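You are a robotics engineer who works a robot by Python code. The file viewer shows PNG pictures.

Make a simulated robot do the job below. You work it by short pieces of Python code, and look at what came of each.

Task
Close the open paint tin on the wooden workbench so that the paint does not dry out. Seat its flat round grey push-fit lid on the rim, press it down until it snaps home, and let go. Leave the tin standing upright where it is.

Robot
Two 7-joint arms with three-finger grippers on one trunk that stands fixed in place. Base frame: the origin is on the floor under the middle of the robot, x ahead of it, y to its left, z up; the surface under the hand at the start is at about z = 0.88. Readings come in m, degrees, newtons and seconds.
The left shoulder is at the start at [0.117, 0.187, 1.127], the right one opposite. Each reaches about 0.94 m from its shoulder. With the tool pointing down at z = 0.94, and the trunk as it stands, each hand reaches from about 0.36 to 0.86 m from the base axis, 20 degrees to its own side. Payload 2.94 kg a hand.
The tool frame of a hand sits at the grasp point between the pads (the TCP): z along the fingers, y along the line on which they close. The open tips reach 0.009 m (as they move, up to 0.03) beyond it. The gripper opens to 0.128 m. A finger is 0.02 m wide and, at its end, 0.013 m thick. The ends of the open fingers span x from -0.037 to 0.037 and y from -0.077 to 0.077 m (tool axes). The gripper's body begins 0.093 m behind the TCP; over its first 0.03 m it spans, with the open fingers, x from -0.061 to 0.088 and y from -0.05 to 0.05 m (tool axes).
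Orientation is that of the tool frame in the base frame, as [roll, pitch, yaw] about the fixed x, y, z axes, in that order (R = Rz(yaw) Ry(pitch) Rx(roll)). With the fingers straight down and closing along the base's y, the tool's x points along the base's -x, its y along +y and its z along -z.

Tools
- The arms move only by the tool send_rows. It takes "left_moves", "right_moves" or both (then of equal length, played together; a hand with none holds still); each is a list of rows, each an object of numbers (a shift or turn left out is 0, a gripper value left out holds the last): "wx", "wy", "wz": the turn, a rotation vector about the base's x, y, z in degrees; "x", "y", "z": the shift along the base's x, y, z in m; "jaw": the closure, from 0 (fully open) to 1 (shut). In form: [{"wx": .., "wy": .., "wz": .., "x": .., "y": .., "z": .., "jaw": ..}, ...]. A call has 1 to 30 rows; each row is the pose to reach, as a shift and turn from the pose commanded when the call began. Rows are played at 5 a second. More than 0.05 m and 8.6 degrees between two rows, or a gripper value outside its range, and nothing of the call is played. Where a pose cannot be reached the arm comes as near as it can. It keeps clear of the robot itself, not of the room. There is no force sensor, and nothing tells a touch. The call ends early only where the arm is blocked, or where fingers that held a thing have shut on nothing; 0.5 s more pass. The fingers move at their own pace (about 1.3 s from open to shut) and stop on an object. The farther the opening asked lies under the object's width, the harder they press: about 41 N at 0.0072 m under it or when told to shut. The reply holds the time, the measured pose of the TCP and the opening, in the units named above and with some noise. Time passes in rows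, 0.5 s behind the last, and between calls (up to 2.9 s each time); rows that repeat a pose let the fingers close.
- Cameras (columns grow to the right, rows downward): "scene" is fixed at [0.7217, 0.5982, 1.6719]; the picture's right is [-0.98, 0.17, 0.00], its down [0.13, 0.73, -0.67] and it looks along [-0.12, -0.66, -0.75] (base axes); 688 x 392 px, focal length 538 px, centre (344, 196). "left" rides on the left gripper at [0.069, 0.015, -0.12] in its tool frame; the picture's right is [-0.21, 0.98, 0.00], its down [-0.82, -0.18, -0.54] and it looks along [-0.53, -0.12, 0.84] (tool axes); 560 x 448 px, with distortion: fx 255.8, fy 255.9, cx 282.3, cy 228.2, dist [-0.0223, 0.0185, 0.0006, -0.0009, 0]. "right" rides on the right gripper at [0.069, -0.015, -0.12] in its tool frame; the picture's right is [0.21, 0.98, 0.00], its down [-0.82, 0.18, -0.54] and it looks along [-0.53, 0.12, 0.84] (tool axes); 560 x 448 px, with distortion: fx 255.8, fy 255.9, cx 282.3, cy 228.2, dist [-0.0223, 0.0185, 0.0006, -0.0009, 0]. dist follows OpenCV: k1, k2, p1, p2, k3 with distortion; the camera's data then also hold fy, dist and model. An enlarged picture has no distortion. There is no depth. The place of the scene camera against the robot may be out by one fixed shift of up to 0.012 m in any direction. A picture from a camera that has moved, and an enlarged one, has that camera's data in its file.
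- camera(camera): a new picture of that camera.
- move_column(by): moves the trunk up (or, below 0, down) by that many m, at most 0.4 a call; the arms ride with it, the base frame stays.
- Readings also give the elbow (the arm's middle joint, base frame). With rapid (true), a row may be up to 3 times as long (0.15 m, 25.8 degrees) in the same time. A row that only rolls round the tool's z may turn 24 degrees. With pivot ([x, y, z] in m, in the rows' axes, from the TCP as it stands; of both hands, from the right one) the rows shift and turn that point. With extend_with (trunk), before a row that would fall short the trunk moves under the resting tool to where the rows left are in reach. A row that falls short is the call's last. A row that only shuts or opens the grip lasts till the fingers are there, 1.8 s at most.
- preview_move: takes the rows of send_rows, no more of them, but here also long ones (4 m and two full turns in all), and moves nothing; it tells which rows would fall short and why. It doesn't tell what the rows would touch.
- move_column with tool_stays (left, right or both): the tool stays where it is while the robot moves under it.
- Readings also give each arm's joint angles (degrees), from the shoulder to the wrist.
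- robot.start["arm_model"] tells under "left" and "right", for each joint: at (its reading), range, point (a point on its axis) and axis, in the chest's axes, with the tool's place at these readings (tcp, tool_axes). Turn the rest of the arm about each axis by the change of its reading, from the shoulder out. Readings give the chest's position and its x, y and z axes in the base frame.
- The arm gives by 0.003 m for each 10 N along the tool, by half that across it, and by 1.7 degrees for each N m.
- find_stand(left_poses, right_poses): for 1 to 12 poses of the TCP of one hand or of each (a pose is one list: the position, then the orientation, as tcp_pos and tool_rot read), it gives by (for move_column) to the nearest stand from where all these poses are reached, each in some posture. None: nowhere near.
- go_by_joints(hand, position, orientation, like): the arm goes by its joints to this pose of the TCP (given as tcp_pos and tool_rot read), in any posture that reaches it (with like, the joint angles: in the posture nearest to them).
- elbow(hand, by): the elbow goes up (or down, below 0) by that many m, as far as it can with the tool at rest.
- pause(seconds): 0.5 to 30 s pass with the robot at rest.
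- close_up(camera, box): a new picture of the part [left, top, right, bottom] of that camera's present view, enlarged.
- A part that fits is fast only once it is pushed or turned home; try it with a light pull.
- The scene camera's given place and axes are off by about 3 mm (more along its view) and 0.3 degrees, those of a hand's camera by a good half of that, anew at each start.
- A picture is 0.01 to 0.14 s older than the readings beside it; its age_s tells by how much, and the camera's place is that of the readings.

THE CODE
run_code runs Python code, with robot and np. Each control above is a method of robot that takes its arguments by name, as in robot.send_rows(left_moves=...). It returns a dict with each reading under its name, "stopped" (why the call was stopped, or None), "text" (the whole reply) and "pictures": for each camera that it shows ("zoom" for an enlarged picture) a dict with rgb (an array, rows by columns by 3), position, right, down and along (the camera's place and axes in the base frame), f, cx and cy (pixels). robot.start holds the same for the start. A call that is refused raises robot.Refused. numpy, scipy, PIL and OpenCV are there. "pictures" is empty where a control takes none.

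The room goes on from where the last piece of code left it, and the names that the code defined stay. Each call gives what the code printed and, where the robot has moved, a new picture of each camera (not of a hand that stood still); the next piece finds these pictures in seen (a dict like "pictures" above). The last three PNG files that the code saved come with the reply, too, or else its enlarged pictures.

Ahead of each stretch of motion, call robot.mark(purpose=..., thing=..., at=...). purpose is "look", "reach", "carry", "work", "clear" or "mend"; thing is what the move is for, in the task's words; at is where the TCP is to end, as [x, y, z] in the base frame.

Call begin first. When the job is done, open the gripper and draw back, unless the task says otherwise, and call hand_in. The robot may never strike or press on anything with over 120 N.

Request:
begin()

```text
The code runs in /workdir/runs/start0.
time_s: 0.0
left_tcp_pos: [0.3801, 0.1649, 1.2149]
left_tool_rot: [-180.0, 0.0, -180.0]
left_gripper_width: 0.1277
left_joint angles: [150.5, 84.4, -60.9, 117.3, -43.6, 115.2, -99.5]
left_elbow: [0.3097, 0.453, 1.2911]
right_tcp_pos: [0.5116, -0.1225, 1.1465]
right_tool_rot: [-180.0, 0.0, 179.9]
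right_gripper_width: 0.128
right_joint angles: [130.8, 69.8, -54.1, 104.9, -65.4, 115.2, -106.9]
right_elbow: [0.3968, -0.3996, 1.2282]
trunk travel left (down, up): [-0.315, 0.232]
chest position: [0.0709, -0.0007, 1.1125]
chest axes: [[0.8311, 0.0, -0.5562], [0.0, 1.0, 0.0], [0.5562, 0.0, 0.8311]]
at 0 s; pictures: scene, right, left
```

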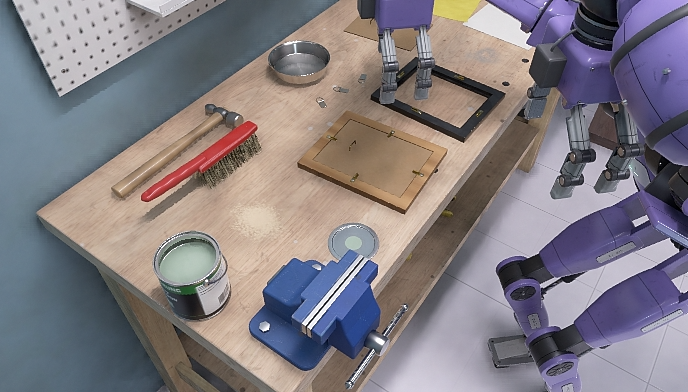

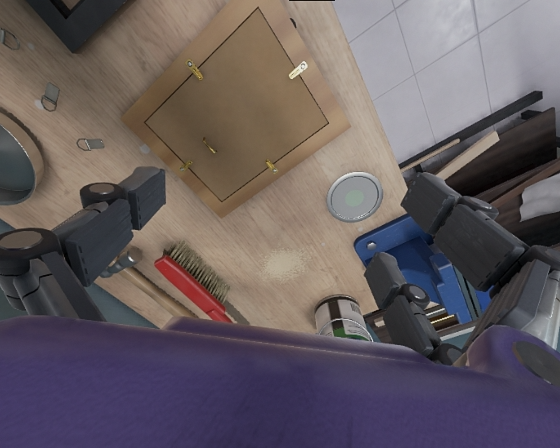

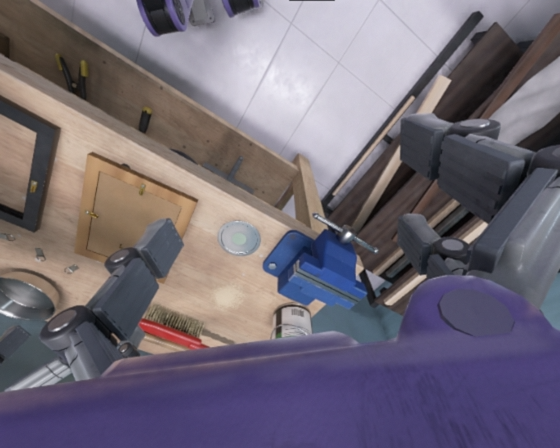

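```python
print(robot.start.keys())
for k,v in robot.start['pictures'].items():
    print(k,{a:(b if a!='rgb' else b.shape) for a,b in v.items()})
print(robot.start['arm_model'])
from PIL import Image
z1=robot.close_up(camera='scene',box=[135,215,250,330])
z2=robot.close_up(camera='scene',box=[305,200,405,285])
z3=robot.close_up(camera='right',box=[310,155,400,240])
for z in (z1,z2,z3):
    print(z['text']);print({a:(b if a!='rgb' else b.shape) for a,b in z['pictures']['zoom'].items()})
```

```text
dict_keys(['stopped', 'text', 'time_s', 'left_tcp_pos', 'left_tool_rot', 'left_gripper_width', 'left_joint angles', 'left_elbow', 'right_tcp_pos', 'right_tool_rot', 'right_gripper_width', 'right_joint angles', 'right_elbow', 'trunk travel left (down, up)', 'chest position', 'chest axes', 'pictures', 'arm_model'])
scene {'position': array([0.7217, 0.5982, 1.6719]), 'right': array([-0.9847,  0.174 ,  0.    ]), 'down': array([ 0.1298,  0.7342, -0.6664]), 'along': array([-0.116 , -0.6562, -0.7456]), 'f': 538.5, 'cx': 344.0, 'cy': 196.0, 'age_s': 0.021, 'rgb': (392, 688, 3)}
right {'position': array([ 0.4422, -0.1376,  1.2654]), 'right': array([-2.148e-01,  9.767e-01,  5.000e-04]), 'down': array([0.8213, 0.1803, 0.5413]), 'along': array([ 0.5286,  0.1166, -0.8409]), 'f': 255.8, 'cx': 282.3, 'cy': 228.2, 'fy': 255.9, 'dist': array([-0.0223,  0.0185,  0.0006, -0.0009,  0.    ]), 'model': 'radial', 'age_s': 0.042, 'rgb': (448, 560, 3)}
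left {'position': array([0.3101, 0.1817, 1.3353]), 'right': array([ 0.2164,  0.9763, -0.0011]), 'down': array([ 0.8204, -0.1813,  0.5422]), 'along': array([ 0.5292, -0.1183, -0.8402]), 'f': 255.8, 'cx': 282.3, 'cy': 228.2, 'fy': 255.9, 'dist': array([-0.0223,  0.0185,  0.0006, -0.0009,  0.    ]), 'model': 'radial', 'age_s': 0.017, 'rgb': (448, 560, 3)}
{'left': {'at': [150.51, 84.37, -60.87, 117.32, -43.57, 115.16, -99.53], 'range': [[-66.0, 170.0], [-23.0, 147.0], [-147.0, 147.0], [2.0, 144.0], [-164.0, 164.0], [-115.0, 115.0], [-172.0, 172.0]], 'point': [[0.02, 0.1256, 0.0], [0.0306, 0.1867, 0.0385], [0.0515, 0.2719, 0.1035], [0.0993, 0.4521, 0.28], [0.0921, 0.3691, 0.3549], [0.0665, 0.1651, 0.4546], [0.0971, 0.1652, 0.4089]], 'axis': [[0.0, -0.9553, -0.2955], [-0.8705, -0.1455, 0.4702], [-0.1909, -0.7808, -0.5949], [0.9812, -0.1688, -0.0934], [0.112, 0.8928, -0.4363], [0.8191, 0.1656, 0.5492], [-0.5568, -0.0005, 0.8306]], 'slides': [False, False, False, False, False, False, False], 'tcp': [0.199, 0.1652, 0.2569], 'tool_axes': [[-0.8306, 0.0, -0.5568], [-0.0002, 1.0, 0.0004], [0.5568, 0.0005, -0.8306]]}, 'right': {'at': [130.84, 69.81, -54.1, 104.87, -65.43, 115.16, -106.92], 'range': [[-66.0, 170.0], [-23.0, 147.0], [-147.0, 147.0], [2.0, 144.0], [-164.0, 164.0], [-115.0, 115.0], [-172.0, 172.0]], 'point': [[0.02, -0.1256, 0.0], [0.0363, -0.1881, 0.0341], [0.0865, -0.2581, 0.1011], [0.2067, -0.399, 0.2789], [0.2195, -0.3195, 0.3567], [0.2154, -0.1217, 0.471], [0.2461, -0.1217, 0.4253]], 'axis': [[0.0, -0.9553, 0.2955], [0.654, -0.2236, -0.7227], [0.4593, -0.6418, 0.6141], [-0.8822, -0.2491, 0.3995], [-0.0179, 0.8657, 0.5002], [-0.7947, 0.2913, -0.5325], [0.5567, 0.0004, -0.8307]], 'slides': [False, False, False, False, False, False, False], 'tcp': [0.3479, -0.1216, 0.2733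], 'tool_axes': [[-0.8307, 0.0002, -0.5567], [0.0, 1.0, 0.0004], [0.5567, 0.0004, -0.8307]]}}
3.41 times; it has an f, cx and cy of its own
{'position': array([0.7217, 0.5982, 1.6719]), 'right': array([-0.9847,  0.174 ,  0.    ]), 'down': array([ 0.1298,  0.7342, -0.6664]), 'along': array([-0.116 , -0.6562, -0.7456]), 'f': 1835.6, 'cx': 860.4, 'cy': -64.8, 'age_s': 0.021, 'rgb': (392, 688, 3)}
4.61 times; it has an f, cx and cy of its own
{'position': array([0.7217, 0.5982, 1.6719]), 'right': array([-0.9847,  0.174 ,  0.    ]), 'down': array([ 0.1298,  0.7342, -0.6664]), 'along': array([-0.116 , -0.6562, -0.7456]), 'f': 2483.5, 'cx': 293.3, 'cy': -18.4, 'age_s': 0.021, 'rgb': (392, 688, 3)}
5.21 times; it has an f, cx and cy of its own
{'position': array([ 0.4422, -0.1376,  1.2654]), 'right': array([-2.148e-01,  9.767e-01,  5.000e-04]), 'down': array([0.8213, 0.1803, 0.5413]), 'along': array([ 0.5286,  0.1166, -0.8409]), 'f': 1333.2, 'cx': -101.4, 'cy': 383.7, 'age_s': 0.042, 'rgb': (445, 560, 3)}
at 0 s; pictures: 002_zoom.png, 003_zoom.png, 004_zoom.png
```

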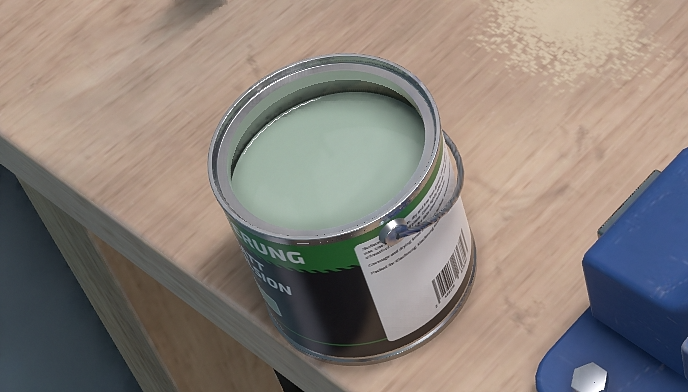

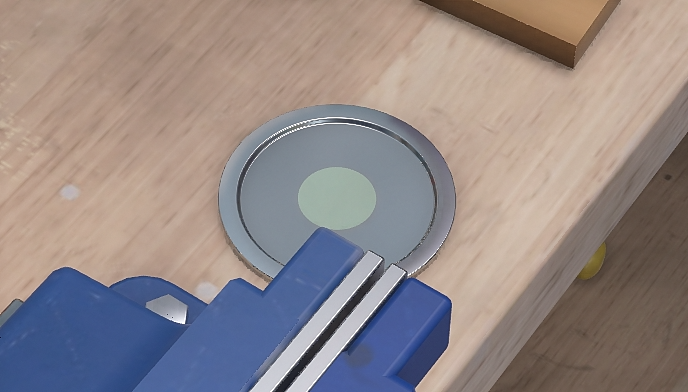

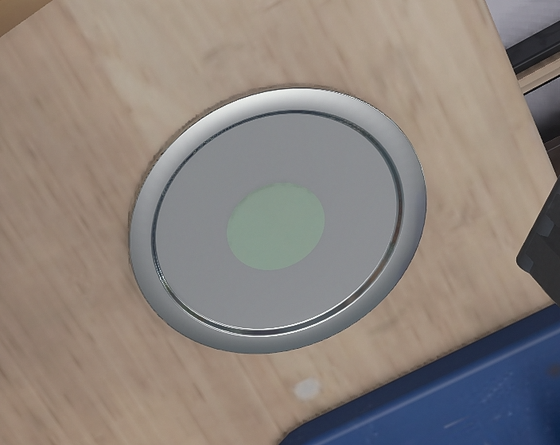

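```python
import cv2
def P(z): return z['pictures']['zoom']
def ray(c,u,v):
    if 'dist' in c and c.get('dist') is not None:
        K=np.array([[c['f'],0,c['cx']],[0,c.get('fy',c['f']),c['cy']],[0,0,1]])
        x,y=cv2.undistortPoints(np.array([[[u,v]]],float),K,np.array(c['dist'],float))[0,0]
    else:
        x=(u-c['cx'])/c['f'];y=(v-c['cy'])/c['f']
    d=x*np.array(c['right'])+y*np.array(c['down'])+np.array(c['along'])
    return np.array(c['position'],float),d/np.linalg.norm(d)
def onz(c,u,v,z):
    o,d=ray(c,u,v);return o+d*(z-o[2])/d[2]
def tri(obs):
    A=np.zeros((3,3));b=np.zeros(3);R=[]
    for c,u,v in obs:
        o,d=ray(c,u,v);M=np.eye(3)-np.outer(d,d);A+=M;b+=M@o;R.append((o,M))
    p=np.linalg.solve(A,b)
    return p,[round(float(np.linalg.norm(M@(p-o))),4) for o,M in R]
def proj(c,p):
    q=np.atleast_2d(p)-np.array(c['position'])
    X=np.stack([q@c['right'],q@c['down'],q@c['along']],1)
    if 'dist' in c and c.get('dist') is not None:
        K=np.array([[c['f'],0,c['cx']],[0,c.get('fy',c['f']),c['cy']],[0,0,1]])
        return cv2.projectPoints(X,np.zeros(3),np.zeros(3),K,np.array(c['dist'],float))[0][:,0]
    return np.stack([c['cx']+c['f']*X[:,0]/X[:,2],c['cy']+c['f']*X[:,1]/X[:,2]],1)
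S=robot.start['pictures']
z4=robot.close_up(camera='left',box=[200,205,280,272])
z5=robot.close_up(camera='left',box=[250,285,335,355])
z6=robot.close_up(camera='right',box=[295,280,390,355])
print(tri([(P(z2),337,198),(P(z3),276,226),(S['left'],239.5,238)]))
print(tri([(P(z3),276,226),(S['left'],239.5,238)]))
```

```text
(array([0.60082948, 0.02039119, 0.88123629]), [0.0018, 0.0012, 0.0013])
(array([0.60089142, 0.02115338, 0.87976995]), [0.0007, 0.0007])
at 0 s; pictures: 005_zoom.png, 006_zoom.png, 007_zoom.png
```

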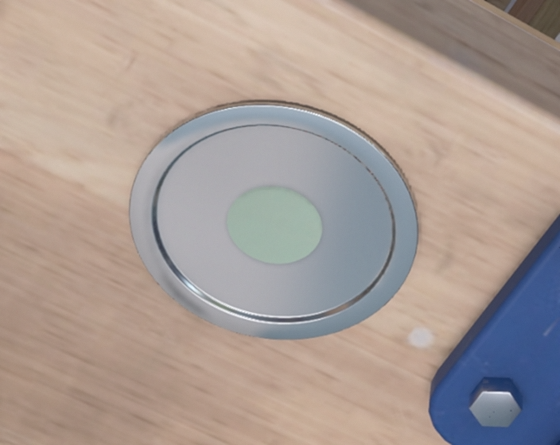

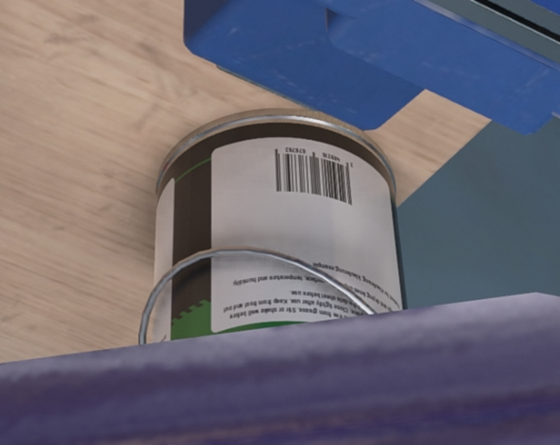

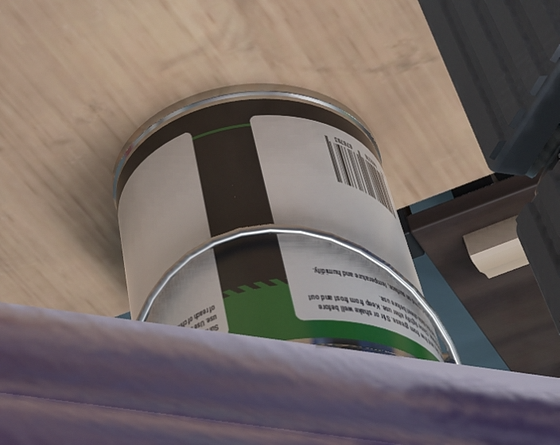

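```python
from scipy.optimize import least_squares
from scipy.ndimage import map_coordinates, gaussian_filter
def circ(c3,r,n=120):
    t=np.linspace(0,2*np.pi,n,endpoint=False)
    return np.stack([c3[0]+r*np.cos(t),c3[1]+r*np.sin(t),np.full(n,c3[2])],1)
def fitc(c,pts,z):
    Q=np.array([onz(c,u,v,z) for u,v in pts])
    r=least_squares(lambda p:np.hypot(Q[:,0]-p[0],Q[:,1]-p[1])-p[2],[Q[:,0].mean(),Q[:,1].mean(),.04])
    return r.x.round(4),np.abs(r.fun).max().round(4)
lidR=[(129,240),(426,205),(300,87),(255,353),(172,141),(390,125),(160,314),(380,299)]
lidL=[(129,208),(418,230),(265,103),(285,339),(165,141),(375,150),(180,302),(385,300)]
lidS=[(218,198),(455,200),(335,104),(250,135),(420,131),(240,255),(435,252)]
for z in (0.875,0.88,0.885,0.89):
    print(z,fitc(P(z3),lidR,z),fitc(P(z4),lidL,z),fitc(P(z2),lidS,z))
print('spot',tri([(P(z3),276,226),(P(z4),274,224.5)]),tri([(P(z3),276,226),(P(z4),274,224.5),(P(z2),337,198)]))
print('white spot',tri([(P(z3),307,389),(P(z4),420,338)]),tri([(P(z3),307,389),(P(z4),420,338),(P(z2),207,291)]))
rimS=[(208,170),(350,54),(443,135),(305,245),(250,92),(410,73),(235,221),(410,202)]
for z in (0.95,0.96,0.97,0.98,0.99): print(z,fitc(P(z1),rimS,z))
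botS=[(350,366),(300,353),(400,358),(450,322),(476,275)]
print(fitc(P(z1),botS,0.877))
botR=[(112,180),(150,117),(200,92),(260,83),(320,95),(365,125),(382,160)]
botL=[(156,185),(180,140),(220,117),(275,108),(330,117),(375,145),(396,185)]
print(fitc(P(z6),botR,0.877),fitc(P(z5),botL,0.877))
```

```text
0.875 (array([0.6028, 0.0229, 0.0472]), np.float64(0.0009)) (array([0.6075, 0.0176, 0.0472]), np.float64(0.0008)) (array([0.6007, 0.0131, 0.0473]), np.float64(0.0005))
0.88 (array([0.6008, 0.0208, 0.0466]), np.float64(0.0008)) (array([0.6042, 0.0194, 0.0467]), np.float64(0.0008)) (array([0.6015, 0.0168, 0.047 ]), np.float64(0.0005))
0.885 (array([0.5987, 0.0188, 0.046 ]), np.float64(0.0008)) (array([0.601 , 0.0211, 0.0462]), np.float64(0.0008)) (array([0.6022, 0.0205, 0.0467]), np.float64(0.0005))
0.89 (array([0.5966, 0.0167, 0.0454]), np.float64(0.0008)) (array([0.5978, 0.0229, 0.0457]), np.float64(0.0008)) (array([0.603 , 0.0241, 0.0464]), np.float64(0.0005))
spot (array([0.60046263, 0.02039263, 0.88223879]), [0.0013, 0.0013]) (array([0.6010249 , 0.02005534, 0.88212999]), [0.0017, 0.001, 0.0011])
white spot (array([0.65752258, 0.05415904, 0.88065202]), [0.0013, 0.0013]) (array([0.65821976, 0.05385863, 0.88042418]), [0.0018, 0.001, 0.0011])
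0.95 (array([0.8842, 0.0516, 0.055 ]), np.float64(0.0007))
0.96 (array([0.8819, 0.0591, 0.0542]), np.float64(0.0007))
0.97 (array([0.8797, 0.0667, 0.0535]), np.float64(0.0007))
0.98 (array([0.8774, 0.0743, 0.0527]), np.float64(0.0007))
0.99 (array([0.8752, 0.0819, 0.0519]), np.float64(0.0007))
(array([0.8776, 0.0779, 0.0524]), np.float64(0.0005))
(array([0.8761, 0.0851, 0.052 ]), np.float64(0.0008)) (array([0.8802, 0.0814, 0.0517]), np.float64(0.0008))
at 0 s; pictures: none, as the robot has not moved
```

```python
v1=robot.close_up(camera='scene',box=[235,215,425,392])
v2=robot.close_up(camera='left',box=[210,190,390,330])
v3=robot.close_up(camera='scene',box=[355,10,455,115])
for hand in('left','right'):
  for yaw in (180,150,120,90,-150,-120,-90):
    try:
        r=robot.find_stand(**{hand+'_poses':[[0.6,0.02,0.905,180,0,yaw],[0.876,0.081,1.01,180,0,yaw],[0.876,0.081,1.07,180,0,yaw]]})
        print(hand,yaw,r['text'])
    except Exception as e: print(e)
```

```text
left 180 by: None
left 150 by: None
left 120 by: None
left 90 by: None
left -150 by: None
left -120 by: None
left -90 by: None
right 180 by: None
right 150 by: None
right 120 by: None
right 90 by: None
right -150 by: None
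right -120 by: None
right -90 by: None
at 0 s; pictures: scene, 008_zoom.png, 009_zoom.png, 010_zoom.png
```

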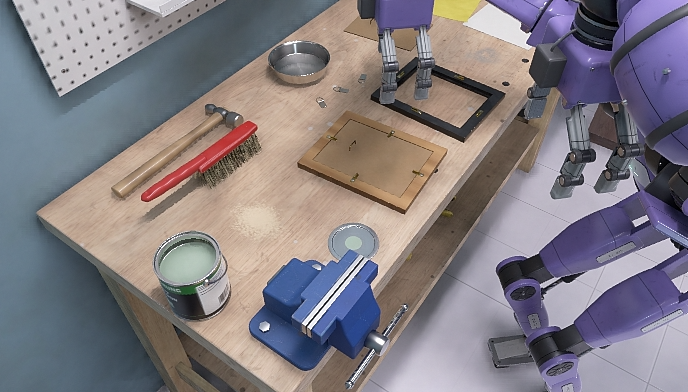

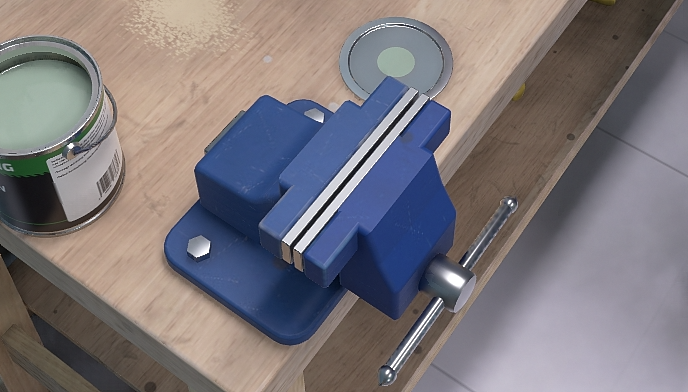

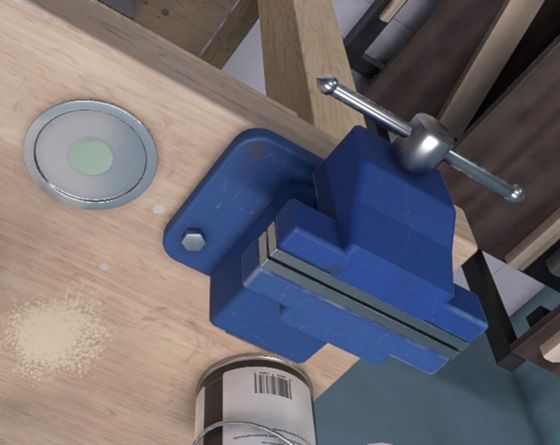

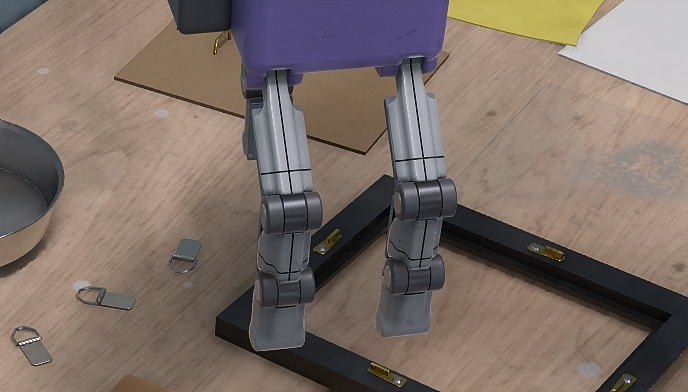

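```python
print('vice jaw end',tri([(P(v1),410,88),(P(v2),260,266)]),tri([(P(v1),428,96),(P(v2),276,248)]))
print('bolt',tri([(P(v1),315,116),(P(v2),193,241)]))
print('handle',tri([(P(v1),510,204),(P(v2),326,84)]))
for uv in [(165,240),(240,131),(170,257),(262,128)]: print('base',onz(P(v2),*uv,0.89))
for uv in [(0,2),(220,125)]: print('edge',onz(P(v2),*uv,0.88))
for hand in('left','right'):
  for p in [[0.6,0.02,0.905],[0.876,0.081,1.01],[0.876,0.081,1.04],[0.876,0.081,1.07],[0.85,0.081,1.01]]:
    for yaw in (180,90,-90):
        r=robot.find_stand(**{hand+'_poses':[p+[180,0,yaw]]})
        print(hand,p,yaw,r['text'])
```

```text
vice jaw end (array([0.61509702, 0.13381298, 1.00562846]), [0.0005, 0.0005]) (array([0.60410039, 0.14418003, 1.00640626]), [0.0016, 0.0016])
bolt (array([0.67595127, 0.07625442, 0.90335998]), [0.001, 0.001])
handle (array([0.55256214, 0.18929035, 0.92744975]), [0.0001, 0.0001])
base [0.68100252 0.05396799 0.89      ]
base [0.59854722 0.12798995 0.89      ]
base [0.69804684 0.05333508 0.89      ]
base [0.59937334 0.14291162 0.89      ]
edge [4.78678041e-01 6.75823808e-04 8.80000000e-01]
edge [0.59725522 0.11442165 0.88      ]
left [0.6, 0.02, 0.905] 180 by: 0.0
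left [0.6, 0.02, 0.905] 90 by: 0.0
left [0.6, 0.02, 0.905] -90 by: 0.0
left [0.876, 0.081, 1.01] 180 by: None
left [0.876, 0.081, 1.01] 90 by: None
left [0.876, 0.081, 1.01] -90 by: None
left [0.876, 0.081, 1.04] 180 by: None
left [0.876, 0.081, 1.04] 90 by: None
left [0.876, 0.081, 1.04] -90 by: None
left [0.876, 0.081, 1.07] 180 by: None
left [0.876, 0.081, 1.07] 90 by: None
left [0.876, 0.081, 1.07] -90 by: None
left [0.85, 0.081, 1.01] 180 by: None
left [0.85, 0.081, 1.01] 90 by: None
left [0.85, 0.081, 1.01] -90 by: None
right [0.6, 0.02, 0.905] 180 by: 0.0
right [0.6, 0.02, 0.905] 90 by: 0.0
right [0.6, 0.02, 0.905] -90 by: 0.0
right [0.876, 0.081, 1.01] 180 by: None
right [0.876, 0.081, 1.01] 90 by: None
right [0.876, 0.081, 1.01] -90 by: None
right [0.876, 0.081, 1.04] 180 by: None
right [0.876, 0.081, 1.04] 90 by: None
right [0.876, 0.081, 1.04] -90 by: None
right [0.876, 0.081, 1.07] 180 by: None
right [0.876, 0.081, 1.07] 90 by: None
right [0.876, 0.081, 1.07] -90 by: None
right [0.85, 0.081, 1.01] 180 by: None
right [0.85, 0.081, 1.01] 90 by: None
right [0.85, 0.081, 1.01] -90 by: None
at 0 s; pictures: scene
```

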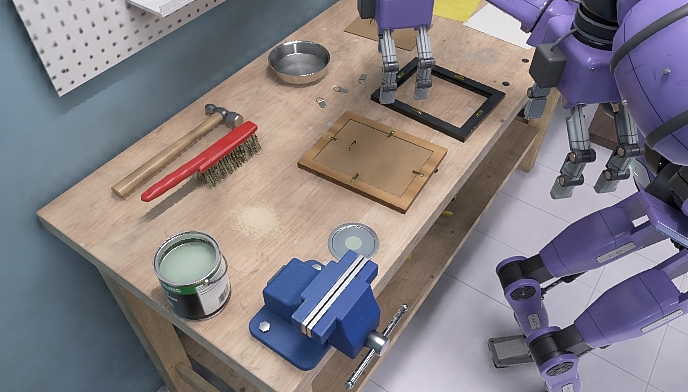

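```python
from scipy.spatial.transform import Rotation as Rot
def Rdown(yaw): return Rot.from_euler('xyz',[180,0,yaw],degrees=True)
def lean(R,az,t):
    # fingers point outward toward azimuth az by t degrees
    a=np.radians(az);ax=np.array([np.sin(a),-np.cos(a),0])
    return Rot.from_rotvec(ax*np.radians(t))*R
def eul(R): return [float(x) for x in R.as_euler('xyz',degrees=True)]
print(lean(Rdown(180),0,20).as_matrix())
for t in (4,6,8,10,12,14,16,18,20,22,25,30):
    print(t,[robot.find_stand(left_poses=[[0.876-0.022*np.sin(np.radians(t)),0.081,z]+eul(lean(Rdown(172),-8,t))])['text'] for z in (1.01,1.04)])
for x in (0.80,0.81,0.82,0.83,0.84):
    print(x,robot.find_stand(left_poses=[[x,0.081,1.01,180,0,180]])['text'])
p0=np.array(robot.start['left_tcp_pos'])
d=np.array([0.876,0.081,1.01])-p0
print(robot.preview_move(left_moves=[dict(x=d[0],y=d[1],z=d[2])])['text'])
```

```text
[[-9.39692621e-01  7.31937686e-17  3.42020143e-01]
 [ 1.22464680e-16  1.00000000e+00  1.22464680e-16]
 [-3.42020143e-01  1.56964543e-16 -9.39692621e-01]]
4 ['by: None', 'by: None']
6 ['by: None', 'by: None']
8 ['by: None', 'by: None']
10 ['by: None', 'by: None']
12 ['by: None', 'by: None']
14 ['by: None', 'by: None']
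16 ['by: None', 'by: None']
18 ['by: None', 'by: None']
20 ['by: None', 'by: None']
22 ['by: None', 'by: None']
25 ['by: 0.0', 'by: None']
30 ['by: 0.0', 'by: 0.0']
0.8 by: None
0.81 by: None
0.82 by: None
0.83 by: None
0.84 by: None
left hand would fall short: row 1 (row 1: the arm would meet the robot's body; short by 0.145 m and 0.0 degrees; no clear posture reaches the last pose from here; it does with the tool turned by [0.0, -30.0, 0.0] degrees about the base axes; with extend_with the robot looks for a place from which the rows are in reach)
at 0 s; pictures: scene
```

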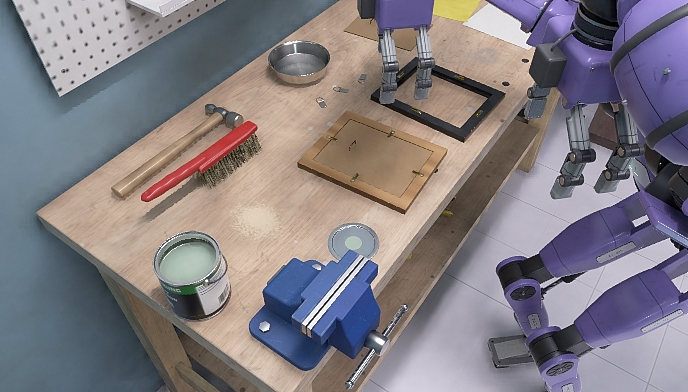

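```python
import time
def fs(hand,poses):
    r=robot.find_stand(**{hand+'_poses':poses});return r.get('by')
t0=time.time()
for z in (0.7,0.8,0.9,1.0,1.1,1.2,1.3,1.4,1.5):
    lo,hi=0.7,1.3;b=None
    for i in range(7):
        m=(lo+hi)/2
        r=fs('left',[[m,0.187,z]+eul(lean(Rdown(180),0,89.9))])
        if r is None: hi=m
        else: lo=m;b=r
    print(z,round(lo,3),b,time.time()-t0)
for z in (0.9,0.94,1.01):
    lo,hi=0.6,1.0;b=None
    for i in range(7):
        m=(lo+hi)/2
        r=fs('left',[[m,0.081,z,180,0,180]])
        if r is None: hi=m
        else: lo=m;b=r
    print('down',z,round(lo,3),b,time.time()-t0)
```

```text
0.7 1.094 -0.3 1.0028223991394043
0.8 1.103 -0.3 1.8509736061096191
0.9 1.098 -0.3 2.6909751892089844
1.0 1.08 -0.3 3.5547683238983154
1.1 1.052 -0.2 4.481302499771118
1.2 1.019 0.0 5.361488342285156
1.3 1.0 0.0 6.211456060409546
1.4 0.977 0.1 7.050091743469238
1.5 0.944 0.1 7.921809673309326
down 0.9 0.791 -0.2 8.768091440200806
down 0.94 0.781 -0.1 9.824830770492554
down 1.01 0.762 0.0 10.679521322250366
at 0 s; pictures: scene
```

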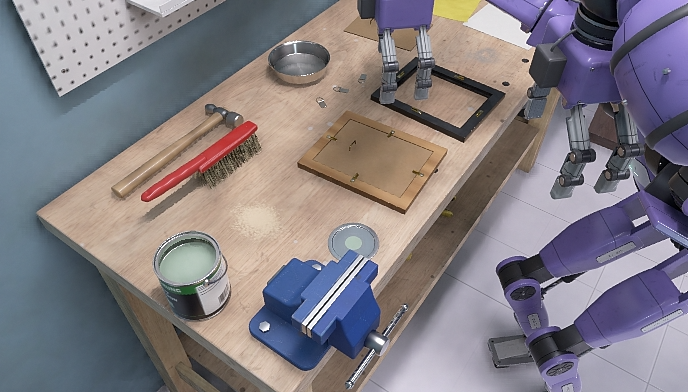

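```python
def save(img,name,s=1):
    im=Image.fromarray(np.asarray(img).astype(np.uint8))
    if s!=1: im=im.resize((int(im.width*s),int(im.height*s)),Image.LANCZOS)
    im.save(name)
a=P(robot.close_up(camera='scene',box=[322,215,386,270]))
b=P(robot.close_up(camera='scene',box=[148,226,228,292]))
f1=P(robot.close_up(camera='left',box=[100,200,200,290]))
f2=P(robot.close_up(camera='left',box=[370,95,490,200]))
f3=P(robot.close_up(camera='left',box=[370,195,470,285]))
f4=P(robot.close_up(camera='scene',box=[540,125,650,210]))
save(a['rgb'],'a.png',2);save(b['rgb'],'b.png',2)
def pad(im,h,w):
    o=np.zeros((h,w,3),np.uint8);o[:im.shape[0],:im.shape[1]]=im;return o
save(np.vstack([np.hstack([pad(f1['rgb'],448,560),pad(f2['rgb'],448,688)]),np.hstack([pad(f3['rgb'],448,560),pad(f4['rgb'],448,688)])]),'f.png')
lidS0,tinS0=a,b
```

```text
at 0 s; pictures: a.png, b.png, f.png
```

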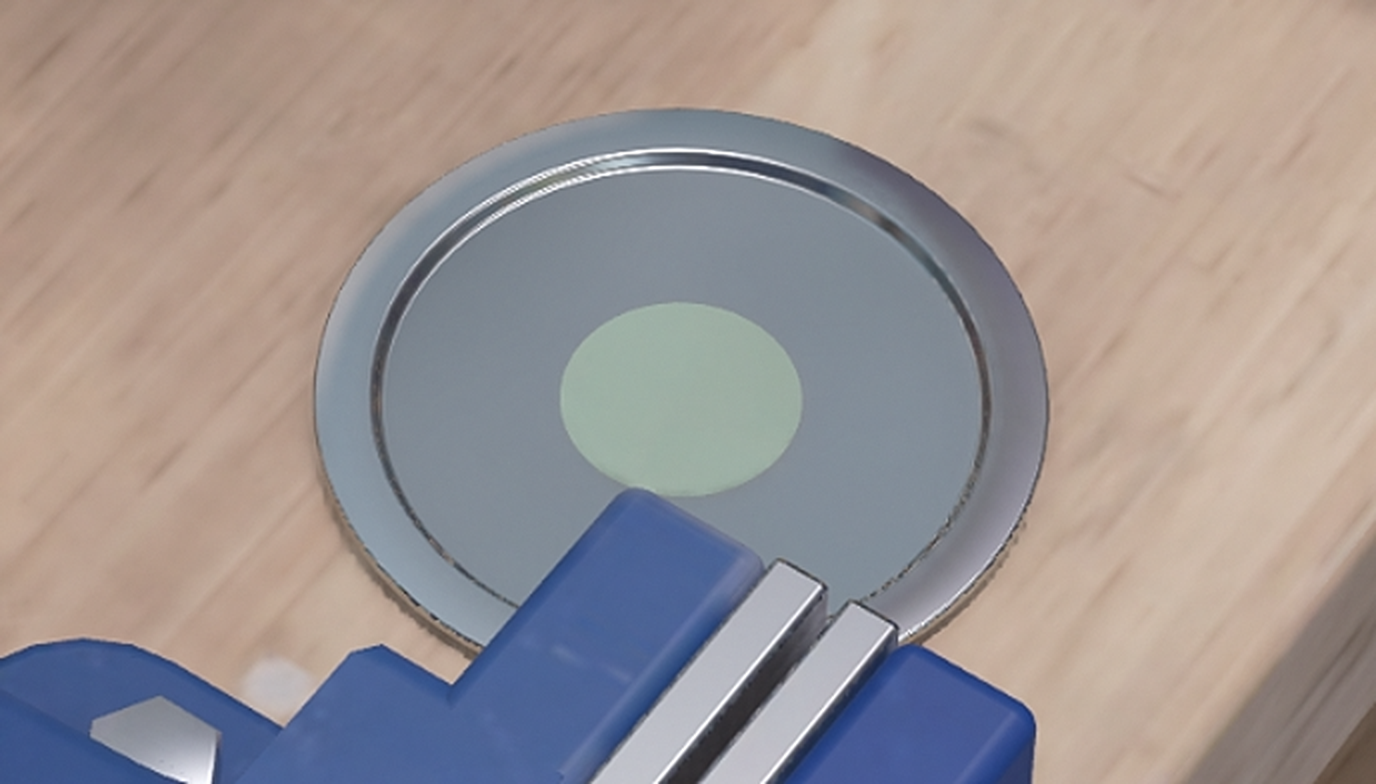

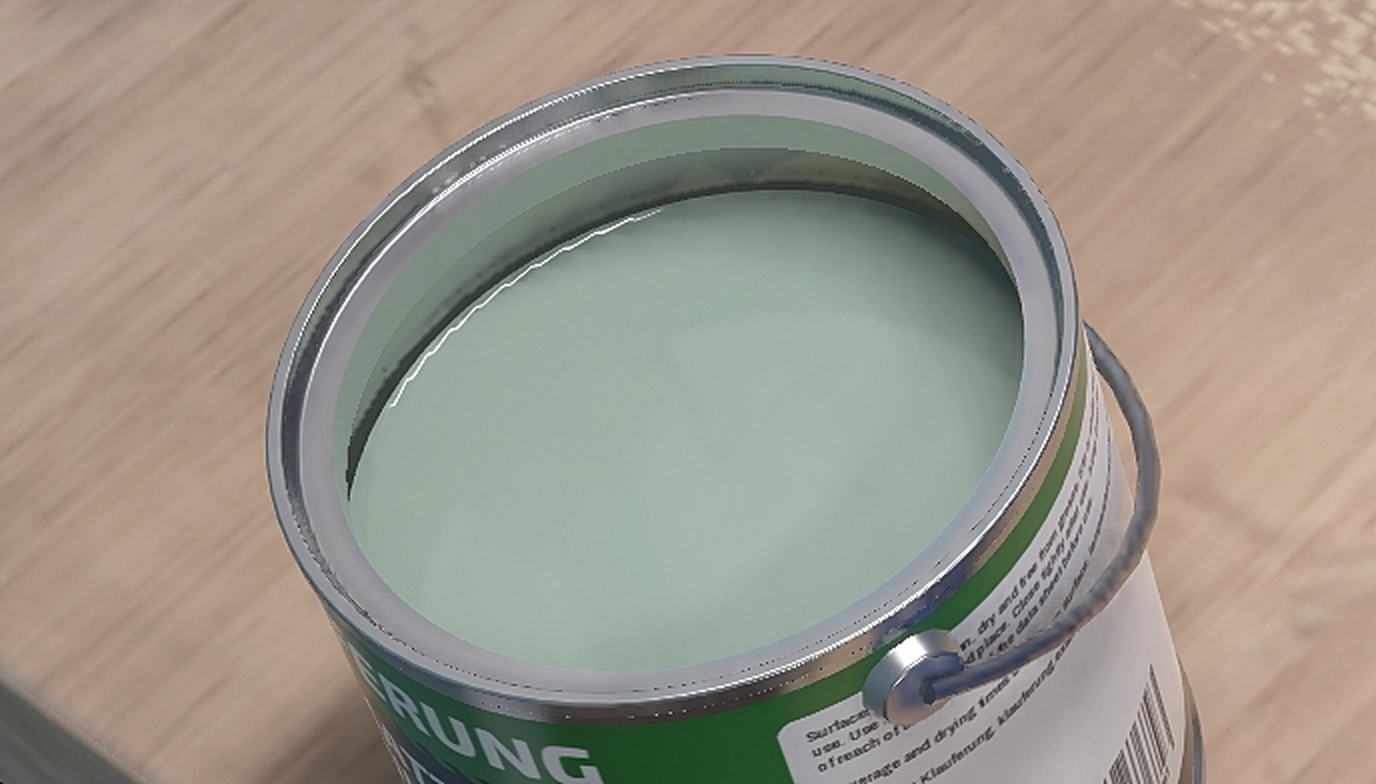

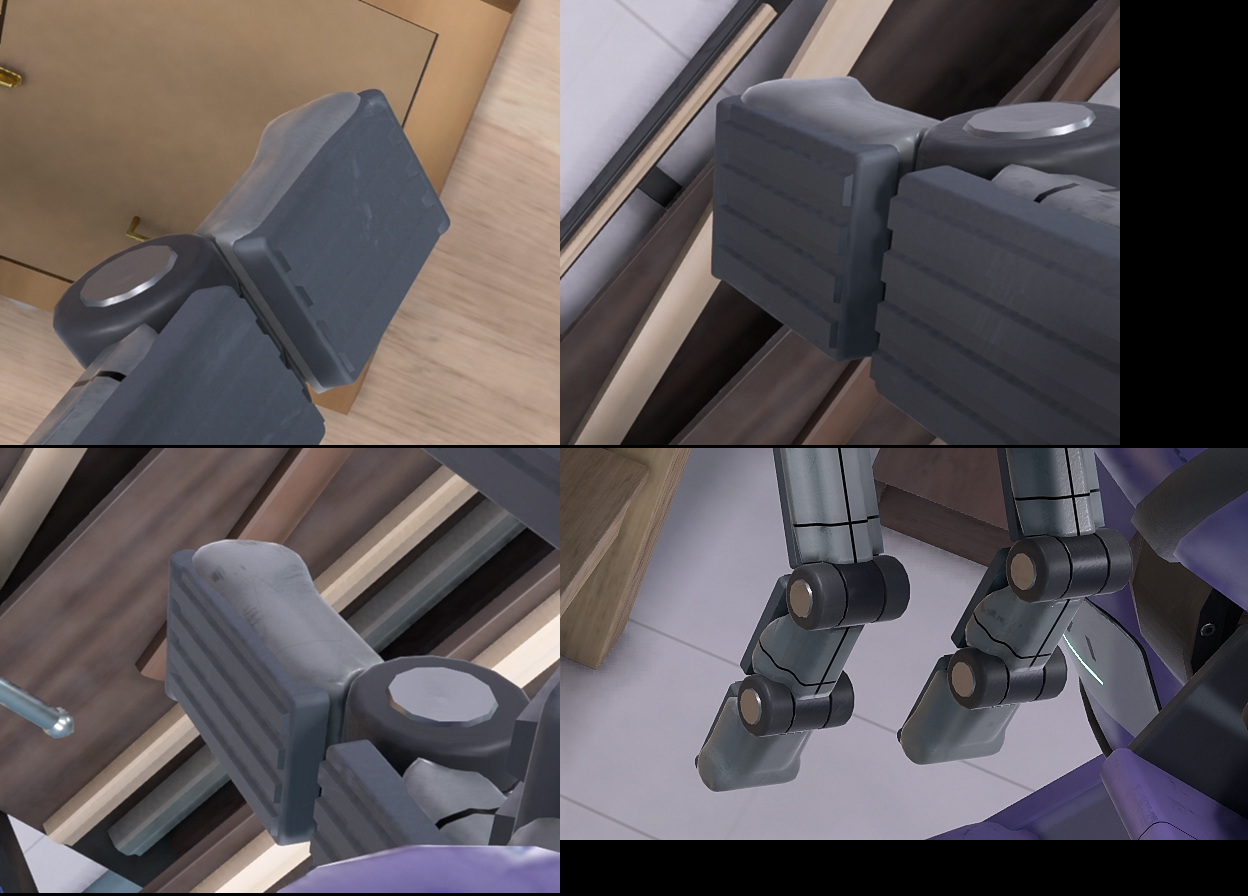

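```python
def pose(r,h='left'): return np.array(r[h+'_tcp_pos'],float),Rot.from_euler('xyz',r[h+'_tool_rot'],degrees=True)
pL,RL=pose(robot.start)
def toolray(c,u,v,p,R):
    o,d=ray(c,u,v);return R.inv().apply(o-p),R.inv().apply(d)
def toolpt(c,u,v,p,R,ax,val):
    o,d=toolray(c,u,v,p,R);return (o+d*(val-o[ax])/d[ax]).round(4)
for name,c,uv,x,y in [('th tip +x',f1,(380,89),0.01,-0.064),('th tip -x',f1,(452,225),-0.01,-0.064),('th base +x',f1,(263,240),0.01,-0.064),('th base -x',f1,(357,381),-0.01,-0.064),
   ('A tip +x',f2,(157,98),0.037,0.064),('A tip -x',f2,(152,276),0.017,0.064),('A base +x',f2,(294,158),0.037,0.064),('A base -x',f2,(276,360),0.017,0.064),
   ('B tip +x',f3,(170,106),-0.017,0.064),('B tip -x',f3,(167,248),-0.037,0.064),('B base +x',f3,(294,256),-0.017,0.064),('B base -x',f3,(277,395),-0.037,0.064)]:
    print(name,toolpt(c,*uv,pL,RL,0,x),toolpt(c,*uv,pL,RL,1,y))
def row(p,R,p0,R0,jaw=None):
    d=np.array(p)-p0;w=np.degrees((R*R0.inv()).as_rotvec())
    r=dict(x=float(d[0]),y=float(d[1]),z=float(d[2]),wx=float(w[0]),wy=float(w[1]),wz=float(w[2]))
    if jaw is not None: r['jaw']=float(jaw)
    return r
cT=np.array([0.01,-0.0445,0.022]);cA=np.array([0.037,0.0445,0.022]);cM=(cT+cA)/2
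def Rgrip(az,t):
    v=cA-cT;off=np.degrees(np.arctan2(v[0],v[1]))
    return lean(Rdown(180+az-off),az,t)
R=Rgrip(0,30);print(R.apply(cT),R.apply(cA))
for t in (20,22,24,26,28,30,32,34,36):
    R=Rgrip(-8,t)
    for h in (0,0.025):
        p=np.array([0.876,0.081,0.988+h])-R.apply(cM)
        print(t,h,p.round(3),robot.preview_move(left_moves=[row(p,R,pL,RL)])['text'][:170])
```

```text
th tip +x [ 0.01   -0.0641  0.0085] [ 0.01   -0.064   0.0085]
th tip -x [-0.01   -0.0636  0.0077] [-0.0104 -0.064   0.0083]
th base +x [ 0.01   -0.0649 -0.0206] [ 0.0107 -0.064  -0.0218]
th base -x [-0.01   -0.065  -0.0201] [-0.009  -0.064  -0.0213]
A tip +x [0.037  0.0669 0.0091] [0.0389 0.064  0.0015]
A tip -x [0.017  0.0663 0.0074] [0.0195 0.064  0.0014]
A base +x [ 0.037   0.0672 -0.0211] [ 0.0391  0.064  -0.0274]
A base -x [ 0.017   0.0679 -0.02  ] [ 0.0211  0.064  -0.0277]
B tip +x [-0.017   0.0661  0.0075] [-0.0132  0.064   0.0019]
B tip -x [-0.037   0.0657  0.006 ] [-0.0333  0.064   0.0016]
B base +x [-0.017  0.067 -0.022] [-0.0118  0.064  -0.0279]
B base -x [-0.037   0.0673 -0.0208] [-0.0301  0.064  -0.0273]
[-0.00847513 -0.0396805  -0.03029653] [-0.00847513  0.05332487 -0.03029653]
20 0 [0.889 0.072 1.016] left hand would fall short: row 1 (row 1: the arm would meet the robot's body; short by 0.09 m and 6.0 degrees; no clear posture reaches the last pose from here; it does 
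20 0.025 [0.889 0.072 1.041] left hand would fall short: row 1 (row 1: the arm would meet the robot's body; short by 0.085 m and 5.0 degrees; no clear posture reaches the last pose from here; it does
22 0 [0.888 0.072 1.017] left hand would fall short: row 1 (row 1: the arm would meet the robot's body; short by 0.077 m and 5.0 degrees; another posture of the arm reaches the last pose; with ex
22 0.025 [0.888 0.072 1.042] left hand would fall short: row 1 (row 1: the arm would meet the robot's body; short by 0.074 m and 5.0 degrees; another posture of the arm reaches the last pose; with ex
24 0 [0.887 0.073 1.017] left hand would fall short: row 1 (row 1: the arm would meet the robot's body; short by 0.08 m and 5.0 degrees; another posture of the arm reaches the last pose; with ext
24 0.025 [0.887 0.073 1.042] left hand would fall short: row 1 (row 1: the arm would meet the robot's body; short by 0.074 m and 5.0 degrees; another posture of the arm reaches the last pose; with ex
26 0 [0.886 0.073 1.018] left hand would fall short: row 1 (row 1: the arm would meet the robot's body; short by 0.066 m and 4.0 degrees; another posture of the arm reaches the last pose; with ex
26 0.025 [0.886 0.073 1.043] left hand would fall short: row 1 (row 1: the arm would meet the robot's body; short by 0.06 m and 4.0 degrees; another posture of the arm reaches the last pose; with ext
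28 0 [0.884 0.073 1.018] left hand would fall short: row 1 (row 1: the arm would meet the robot's body; short by 0.062 m and 4.0 degrees; another posture of the arm reaches the last pose; with ex
28 0.025 [0.884 0.073 1.043] left hand would fall short: row 1 (row 1: the arm would meet the robot's body; short by 0.049 m and 3.0 degrees; another posture of the arm reaches the last pose; with ex
30 0 [0.883 0.073 1.018] left hand would fall short: row 1 (row 1: the arm would meet the robot's body; short by 0.05 m and 4.0 degrees; another posture of the arm reaches the last pose; with ext
30 0.025 [0.883 0.073 1.043] left hand would fall short: row 1 (row 1: the arm would meet the robot's body; short by 0.049 m and 4.0 degrees; another posture of the arm reaches the last pose; with ex
32 0 [0.882 0.073 1.019] left hand would fall short: row 1 (row 1: the arm would meet the robot's body; short by 0.037 m and 3.0 degrees; another posture of the arm reaches the last pose; with ex
32 0.025 [0.882 0.073 1.044] left hand would fall short: row 1 (row 1: the arm would meet the robot's body; short by 0.035 m and 3.0 degrees; another posture of the arm reaches the last pose; with ex
34 0 [0.881 0.073 1.019] left hand would fall short: row 1 (row 1: the arm would meet the robot's body; short by 0.037 m and 3.0 degrees; another posture of the arm reaches the last pose; with ex
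34 0.025 [0.881 0.073 1.044] left hand would fall short: row 1 (row 1: the arm would meet the robot's body; short by 0.024 m and 2.0 degrees; another posture of the arm reaches the last pose; with ex
36 0 [0.88  0.074 1.019] left hand would fall short: row 1 (row 1: the arm would meet the robot's body; short by 0.025 m and 2.0 degrees; another posture of the arm reaches the last pose; with ex
36 0.025 [0.88  0.074 1.044] left hand would fall short: row 1 (row 1: the arm would meet the robot's body; short by 0.035 m and 3.0 degrees; another posture of the arm reaches the last pose; with ex
at 0 s; pictures: scene
```

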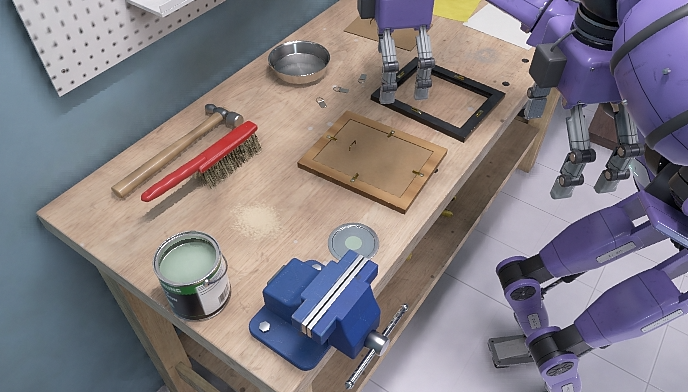

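```python
pR,RR=pose(robot.start,'right')
LID=np.array([0.601,0.0205,0.880]);TIN=np.array([0.876,0.081,0.987])
def fw(az): return np.array([np.cos(np.radians(az)),np.sin(np.radians(az)),0])
Z=np.array([0,0,1.])
for dr in ([0,-0.08,0],[-0.03,-0.14,0]):
  for t in (24,26,28,30,32):
    R=Rgrip(-8,t);off=0.007*fw(-8)-R.apply(cM)
    pts=[LID+0.05*Z,LID,LID+0.10*Z,LID+[0.08,0.0,0.15],TIN+[-0.06,-0.015,0.04],TIN+0.02*Z,TIN]
    rows=[row(p+off,R,pL,RL) for p in pts]
    rr=[dict(x=dr[0],y=dr[1],z=dr[2])]*len(rows)
    print(dr,t,robot.preview_move(left_moves=rows,right_moves=rr)['text'][:400])
```

```text
[0, -0.08, 0] 24 left hand would fall short: row 6, 7 (row 6: the arm would meet the robot's body; short by 0.064 m and 0.0 degrees; another posture of the arm reaches the last pose; with extend_with the robot looks for a place from which the rows are in reach)
[0, -0.08, 0] 26 left hand would fall short: row 6, 7 (row 6: the arm would meet the robot's body; short by 0.055 m and 0.0 degrees; another posture of the arm reaches the last pose; with extend_with the robot looks for a place from which the rows are in reach)
[0, -0.08, 0] 28 left hand would fall short: row 6, 7 (row 6: the arm would meet the robot's body; short by 0.064 m and 0.0 degrees; another posture of the arm reaches the last pose; with extend_with the robot looks for a place from which the rows are in reach)
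[0, -0.08, 0] 30 left hand would fall short: row 6, 7 (row 6: the arm would meet the robot's body; short by 0.044 m and 0.0 degrees; another posture of the arm reaches the last pose; with extend_with the robot looks for a place from which the rows are in reach)
[0, -0.08, 0] 32 left hand would fall short: row 6, 7 (row 6: the arm would meet the robot's body; short by 0.053 m and 0.0 degrees; another posture of the arm reaches the last pose; with extend_with the robot looks for a place from which the rows are in reach)
[-0.03, -0.14, 0] 24 left hand would fall short: row 6, 7 (row 6: the arm would meet the robot's body; short by 0.064 m and 0.0 degrees; another posture of the arm reaches the last pose; with extend_with the robot looks for a place from which the rows are in reach)
[-0.03, -0.14, 0] 26 left hand would fall short: row 6, 7 (row 6: the arm would meet the robot's body; short by 0.055 m and 0.0 degrees; another posture of the arm reaches the last pose; with extend_with the robot looks for a place from which the rows are in reach)
[-0.03, -0.14, 0] 28 left hand would fall short: row 6, 7 (row 6: the arm would meet the robot's body; short by 0.064 m and 0.0 degrees; another posture of the arm reaches the last pose; with extend_with the robot looks for a place from which the rows are in reach)
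[-0.03, -0.14, 0] 30 left hand would fall short: row 6, 7 (row 6: the arm would meet the robot's body; short by 0.044 m and 0.0 degrees; another posture of the arm reaches the last pose; with extend_with the robot looks for a place from which the rows are in reach)
[-0.03, -0.14, 0] 32 left hand would fall short: row 6, 7 (row 6: the arm would meet the robot's body; short by 0.053 m and 0.0 degrees; another posture of the arm reaches the last pose; with extend_with the robot looks for a place from which the rows are in reach)
at 0 s; pictures: scene
```

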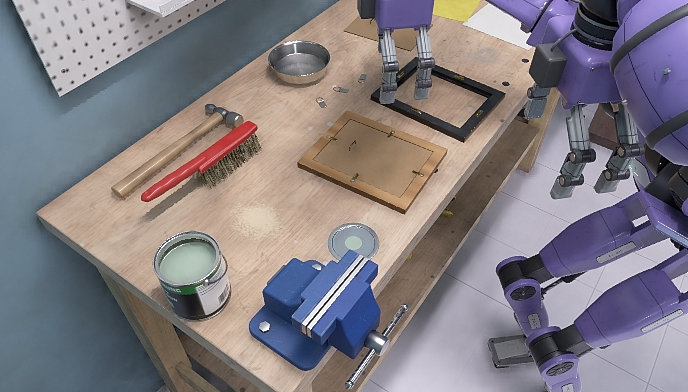

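```python
AM=robot.start['arm_model']['left']
CP=np.array(robot.start['chest position']);CA=np.array(robot.start['chest axes']).T
def fk(q,AM=AM):
    R=np.eye(3);t=np.zeros(3);pts=[]
    for i in range(7):
        p=np.array(AM['point'][i]);a=np.array(AM['axis'][i]);a=a/np.linalg.norm(a)
        pts.append(R@p+t)
        Ri=Rot.from_rotvec(a*np.radians(q[i]-AM['at'][i])).as_matrix()
        t=R@(p-Ri@p)+t;R=R@Ri
    tcp=R@np.array(AM['tcp'])+t;T=R@np.array(AM['tool_axes']).T
    return CP+CA@tcp,Rot.from_matrix(CA@T),np.array([CP+CA@p for p in pts])
p,R,pts=fk(AM['at']);print(p,eul(R),pts.round(3))
def ik(p,R,q0,q3):
    def f(q):
        pp,RRr,_=fk(q);return np.r_[(pp-p)*10,(RRr*R.inv()).as_rotvec(),(q[2]-q3)*0.01]
    rg=np.array(AM['range']);r=least_squares(f,np.clip(q0,rg[:,0]+1,rg[:,1]-1),bounds=(rg[:,0],rg[:,1]))
    return r.x,r.cost
R=Rgrip(-8,28);off=0.007*fw(-8)-R.apply(cM)
for tgt in (TIN,LID):
  for q3 in range(-140,41,20):
    q,c=ik(tgt+off,R,np.array([130,15,q3,35 if tgt is TIN else 110,-80,70,-100.]),q3)
    print(q.round(0),round(c,5),fk(q)[2][3].round(3))
for dy in (0.0,0.03,0.06,0.1,0.2):
  for t in (28,36,44):
    R=Rgrip(-8,t);off=0.007*fw(-8)-R.apply(cM)
    T=TIN+[0,dy,0]
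    pts=[LID+0.05*Z,LID,LID+0.10*Z,LID+[0.08,0.0,0.15],T+[-0.06,-0.015,0.04],T+0.02*Z,T]
    rows=[row(p+off,R,pL,RL) for p in pts]
    rr=[dict(y=-0.08)]*len(rows)
    print(dy,t,robot.preview_move(left_moves=rows,right_moves=rr)['text'][:400])
```

```text
[0.37917668 0.1645     1.21532579] [179.9729656132906, 0.04450410277012899, 179.9983784003681] [[0.088 0.125 1.101]
 [0.118 0.186 1.127]
 [0.171 0.271 1.17 ]
 [0.309 0.451 1.29 ]
 [0.345 0.368 1.356]
 [0.379 0.164 1.453]
 [0.379 0.164 1.398]]
[ 150.   36. -137.   49.  -47.   47. -172.] 0.00417 [0.453 0.193 1.273]
[ 144.   39. -119.   46.  -61.   55. -172.] 0.00092 [0.463 0.214 1.246]
[ 137.   41. -100.   43.  -77.   63. -172.] 0.00015 [0.471 0.227 1.215]
[ 130.   41.  -80.   43.  -94.   70. -172.] 7e-05 [0.477 0.232 1.184]
[ 123.   39.  -60.   44. -111.   77. -172.] 0.00039 [0.481 0.233 1.15 ]
[ 117.   36.  -42.   47. -128.   83. -172.] 0.00247 [0.483 0.227 1.115]
[ 112.   31.  -27.   50. -143.   88. -172.] 0.0105 [0.483 0.213 1.083]
[ 110.   26.  -14.   52. -155.   91. -172.] 0.03067 [0.481 0.192 1.061]
[ 109.   22.   -4.   51. -164.   92. -172.] 0.06769 [0.48  0.171 1.054]
[ 109.   21.    1.   51. -164.   93. -172.] 0.13125 [0.479 0.17  1.051]
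[ 166.   44. -140.  116. -100.   34. -100.] 0.0 [0.393 0.23  1.365]
[ 152.   55. -120.  117. -105.   52. -106.] 0.0 [0.42  0.301 1.298]
[ 136.   60. -100.  117. -109.   66. -111.] 0.0 [0.435 0.339 1.227]
[ 120.   60.  -80.  117. -114.   78. -116.] 0.0 [0.442 0.357 1.154]
[ 105.   55.  -60.  117. -120.   91. -123.] 0.0 [0.443 0.355 1.072]
[  90.   44.  -40.  116. -131.  106. -134.] 0.0 [0.432 0.323 0.976]
[  80.   31.  -25.  117. -144.  115. -148.] 0.00204 [0.406 0.275 0.9  ]
[  74.   23.  -14.  119. -153.  115. -160.] 0.02152 [0.374 0.241 0.852]
[  69.   12.   -6.  121. -164.  115. -172.] 0.05842 [0.342 0.188 0.818]
[  68.    9.   -2.  121. -164.  115. -172.] 0.12651 [0.336 0.176 0.814]
0.0 28 left hand would fall short: row 6, 7 (row 6: the arm would meet the robot's body; short by 0.064 m and 0.0 degrees; another posture of the arm reaches the last pose; with extend_with the robot looks for a place from which the rows are in reach)
0.0 36 left hand would fall short: row 6 (row 6: the arm would meet the robot's body; short by 0.044 m and 0.0 degrees; another posture of the arm reaches the last pose; with extend_with the robot looks for a place from which the rows are in reach)
0.0 44 every row is in reach
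0.03 28 left hand would fall short: row 6, 7 (row 6: the arm would meet the robot's body; short by 0.043 m and 0.0 degrees; another posture of the arm reaches the last pose; with extend_with the robot looks for a place from which the rows are in reach)
0.03 36 left hand would fall short: row 6 (row 6: the arm would meet the robot's body; short by 0.022 m and 0.0 degrees; another posture of the arm reaches the last pose; with extend_with the robot looks for a place from which the rows are in reach)
0.03 44 every row is in reach
0.06 28 left hand would fall short: row 6, 7 (row 6: the arm would meet the robot's body; short by 0.043 m and 0.0 degrees; another posture of the arm reaches the last pose; with extend_with the robot looks for a place from which the rows are in reach)
0.06 36 left hand would fall short: row 6 (row 6: the arm would meet the robot's body; short by 0.022 m and 0.0 degrees; another posture of the arm reaches the last pose; with extend_with the robot looks for a place from which the rows are in reach)
0.06 44 every row is in reach
0.1 28 left hand would fall short: row 6, 7 (row 6: the arm would meet the robot's body; short by 0.054 m and 0.0 degrees; another posture of the arm reaches the last pose; with extend_with the robot looks for a place from which the rows are in reach)
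0.1 36 left hand would fall short: row 6, 7 (row 6: the arm would meet the robot's body; short by 0.032 m and 0.0 degrees; another posture of the arm reaches the last pose; with extend_with the robot looks for a place from which the rows are in reach)
0.1 44 left hand would fall short: row 6 (row 6: the arm would meet the robot's body; short by 0.009 m and 0.0 degrees; another posture of the arm reaches the last pose; with extend_with the robot looks for a place from which the rows are in reach)
0.2 28 left hand would fall short: row 5, 6, 7 (row 5: the arm would meet the robot's body; short by 0.042 m and 0.0 degrees; another posture of the arm reaches the last pose; with extend_with the robot looks for a place from which the rows are in reach)
0.2 36 left hand would fall short: row 6, 7 (row 6: joint 7 at its end (1 is at the shoulder); short by 0.054 m and 0.0 degrees; another posture of the arm reaches the last pose; with extend_with the robot looks for a place from which the rows are in reach)
0.2 44 left hand would fall short: row 6, 7 (row 6: the arm would meet the robot's body; short by 0.031 m and 0.0 degrees; another posture of the arm reaches the last pose; with extend_with the robot looks for a place from which the rows are in reach)
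at 0 s; pictures: scene
```

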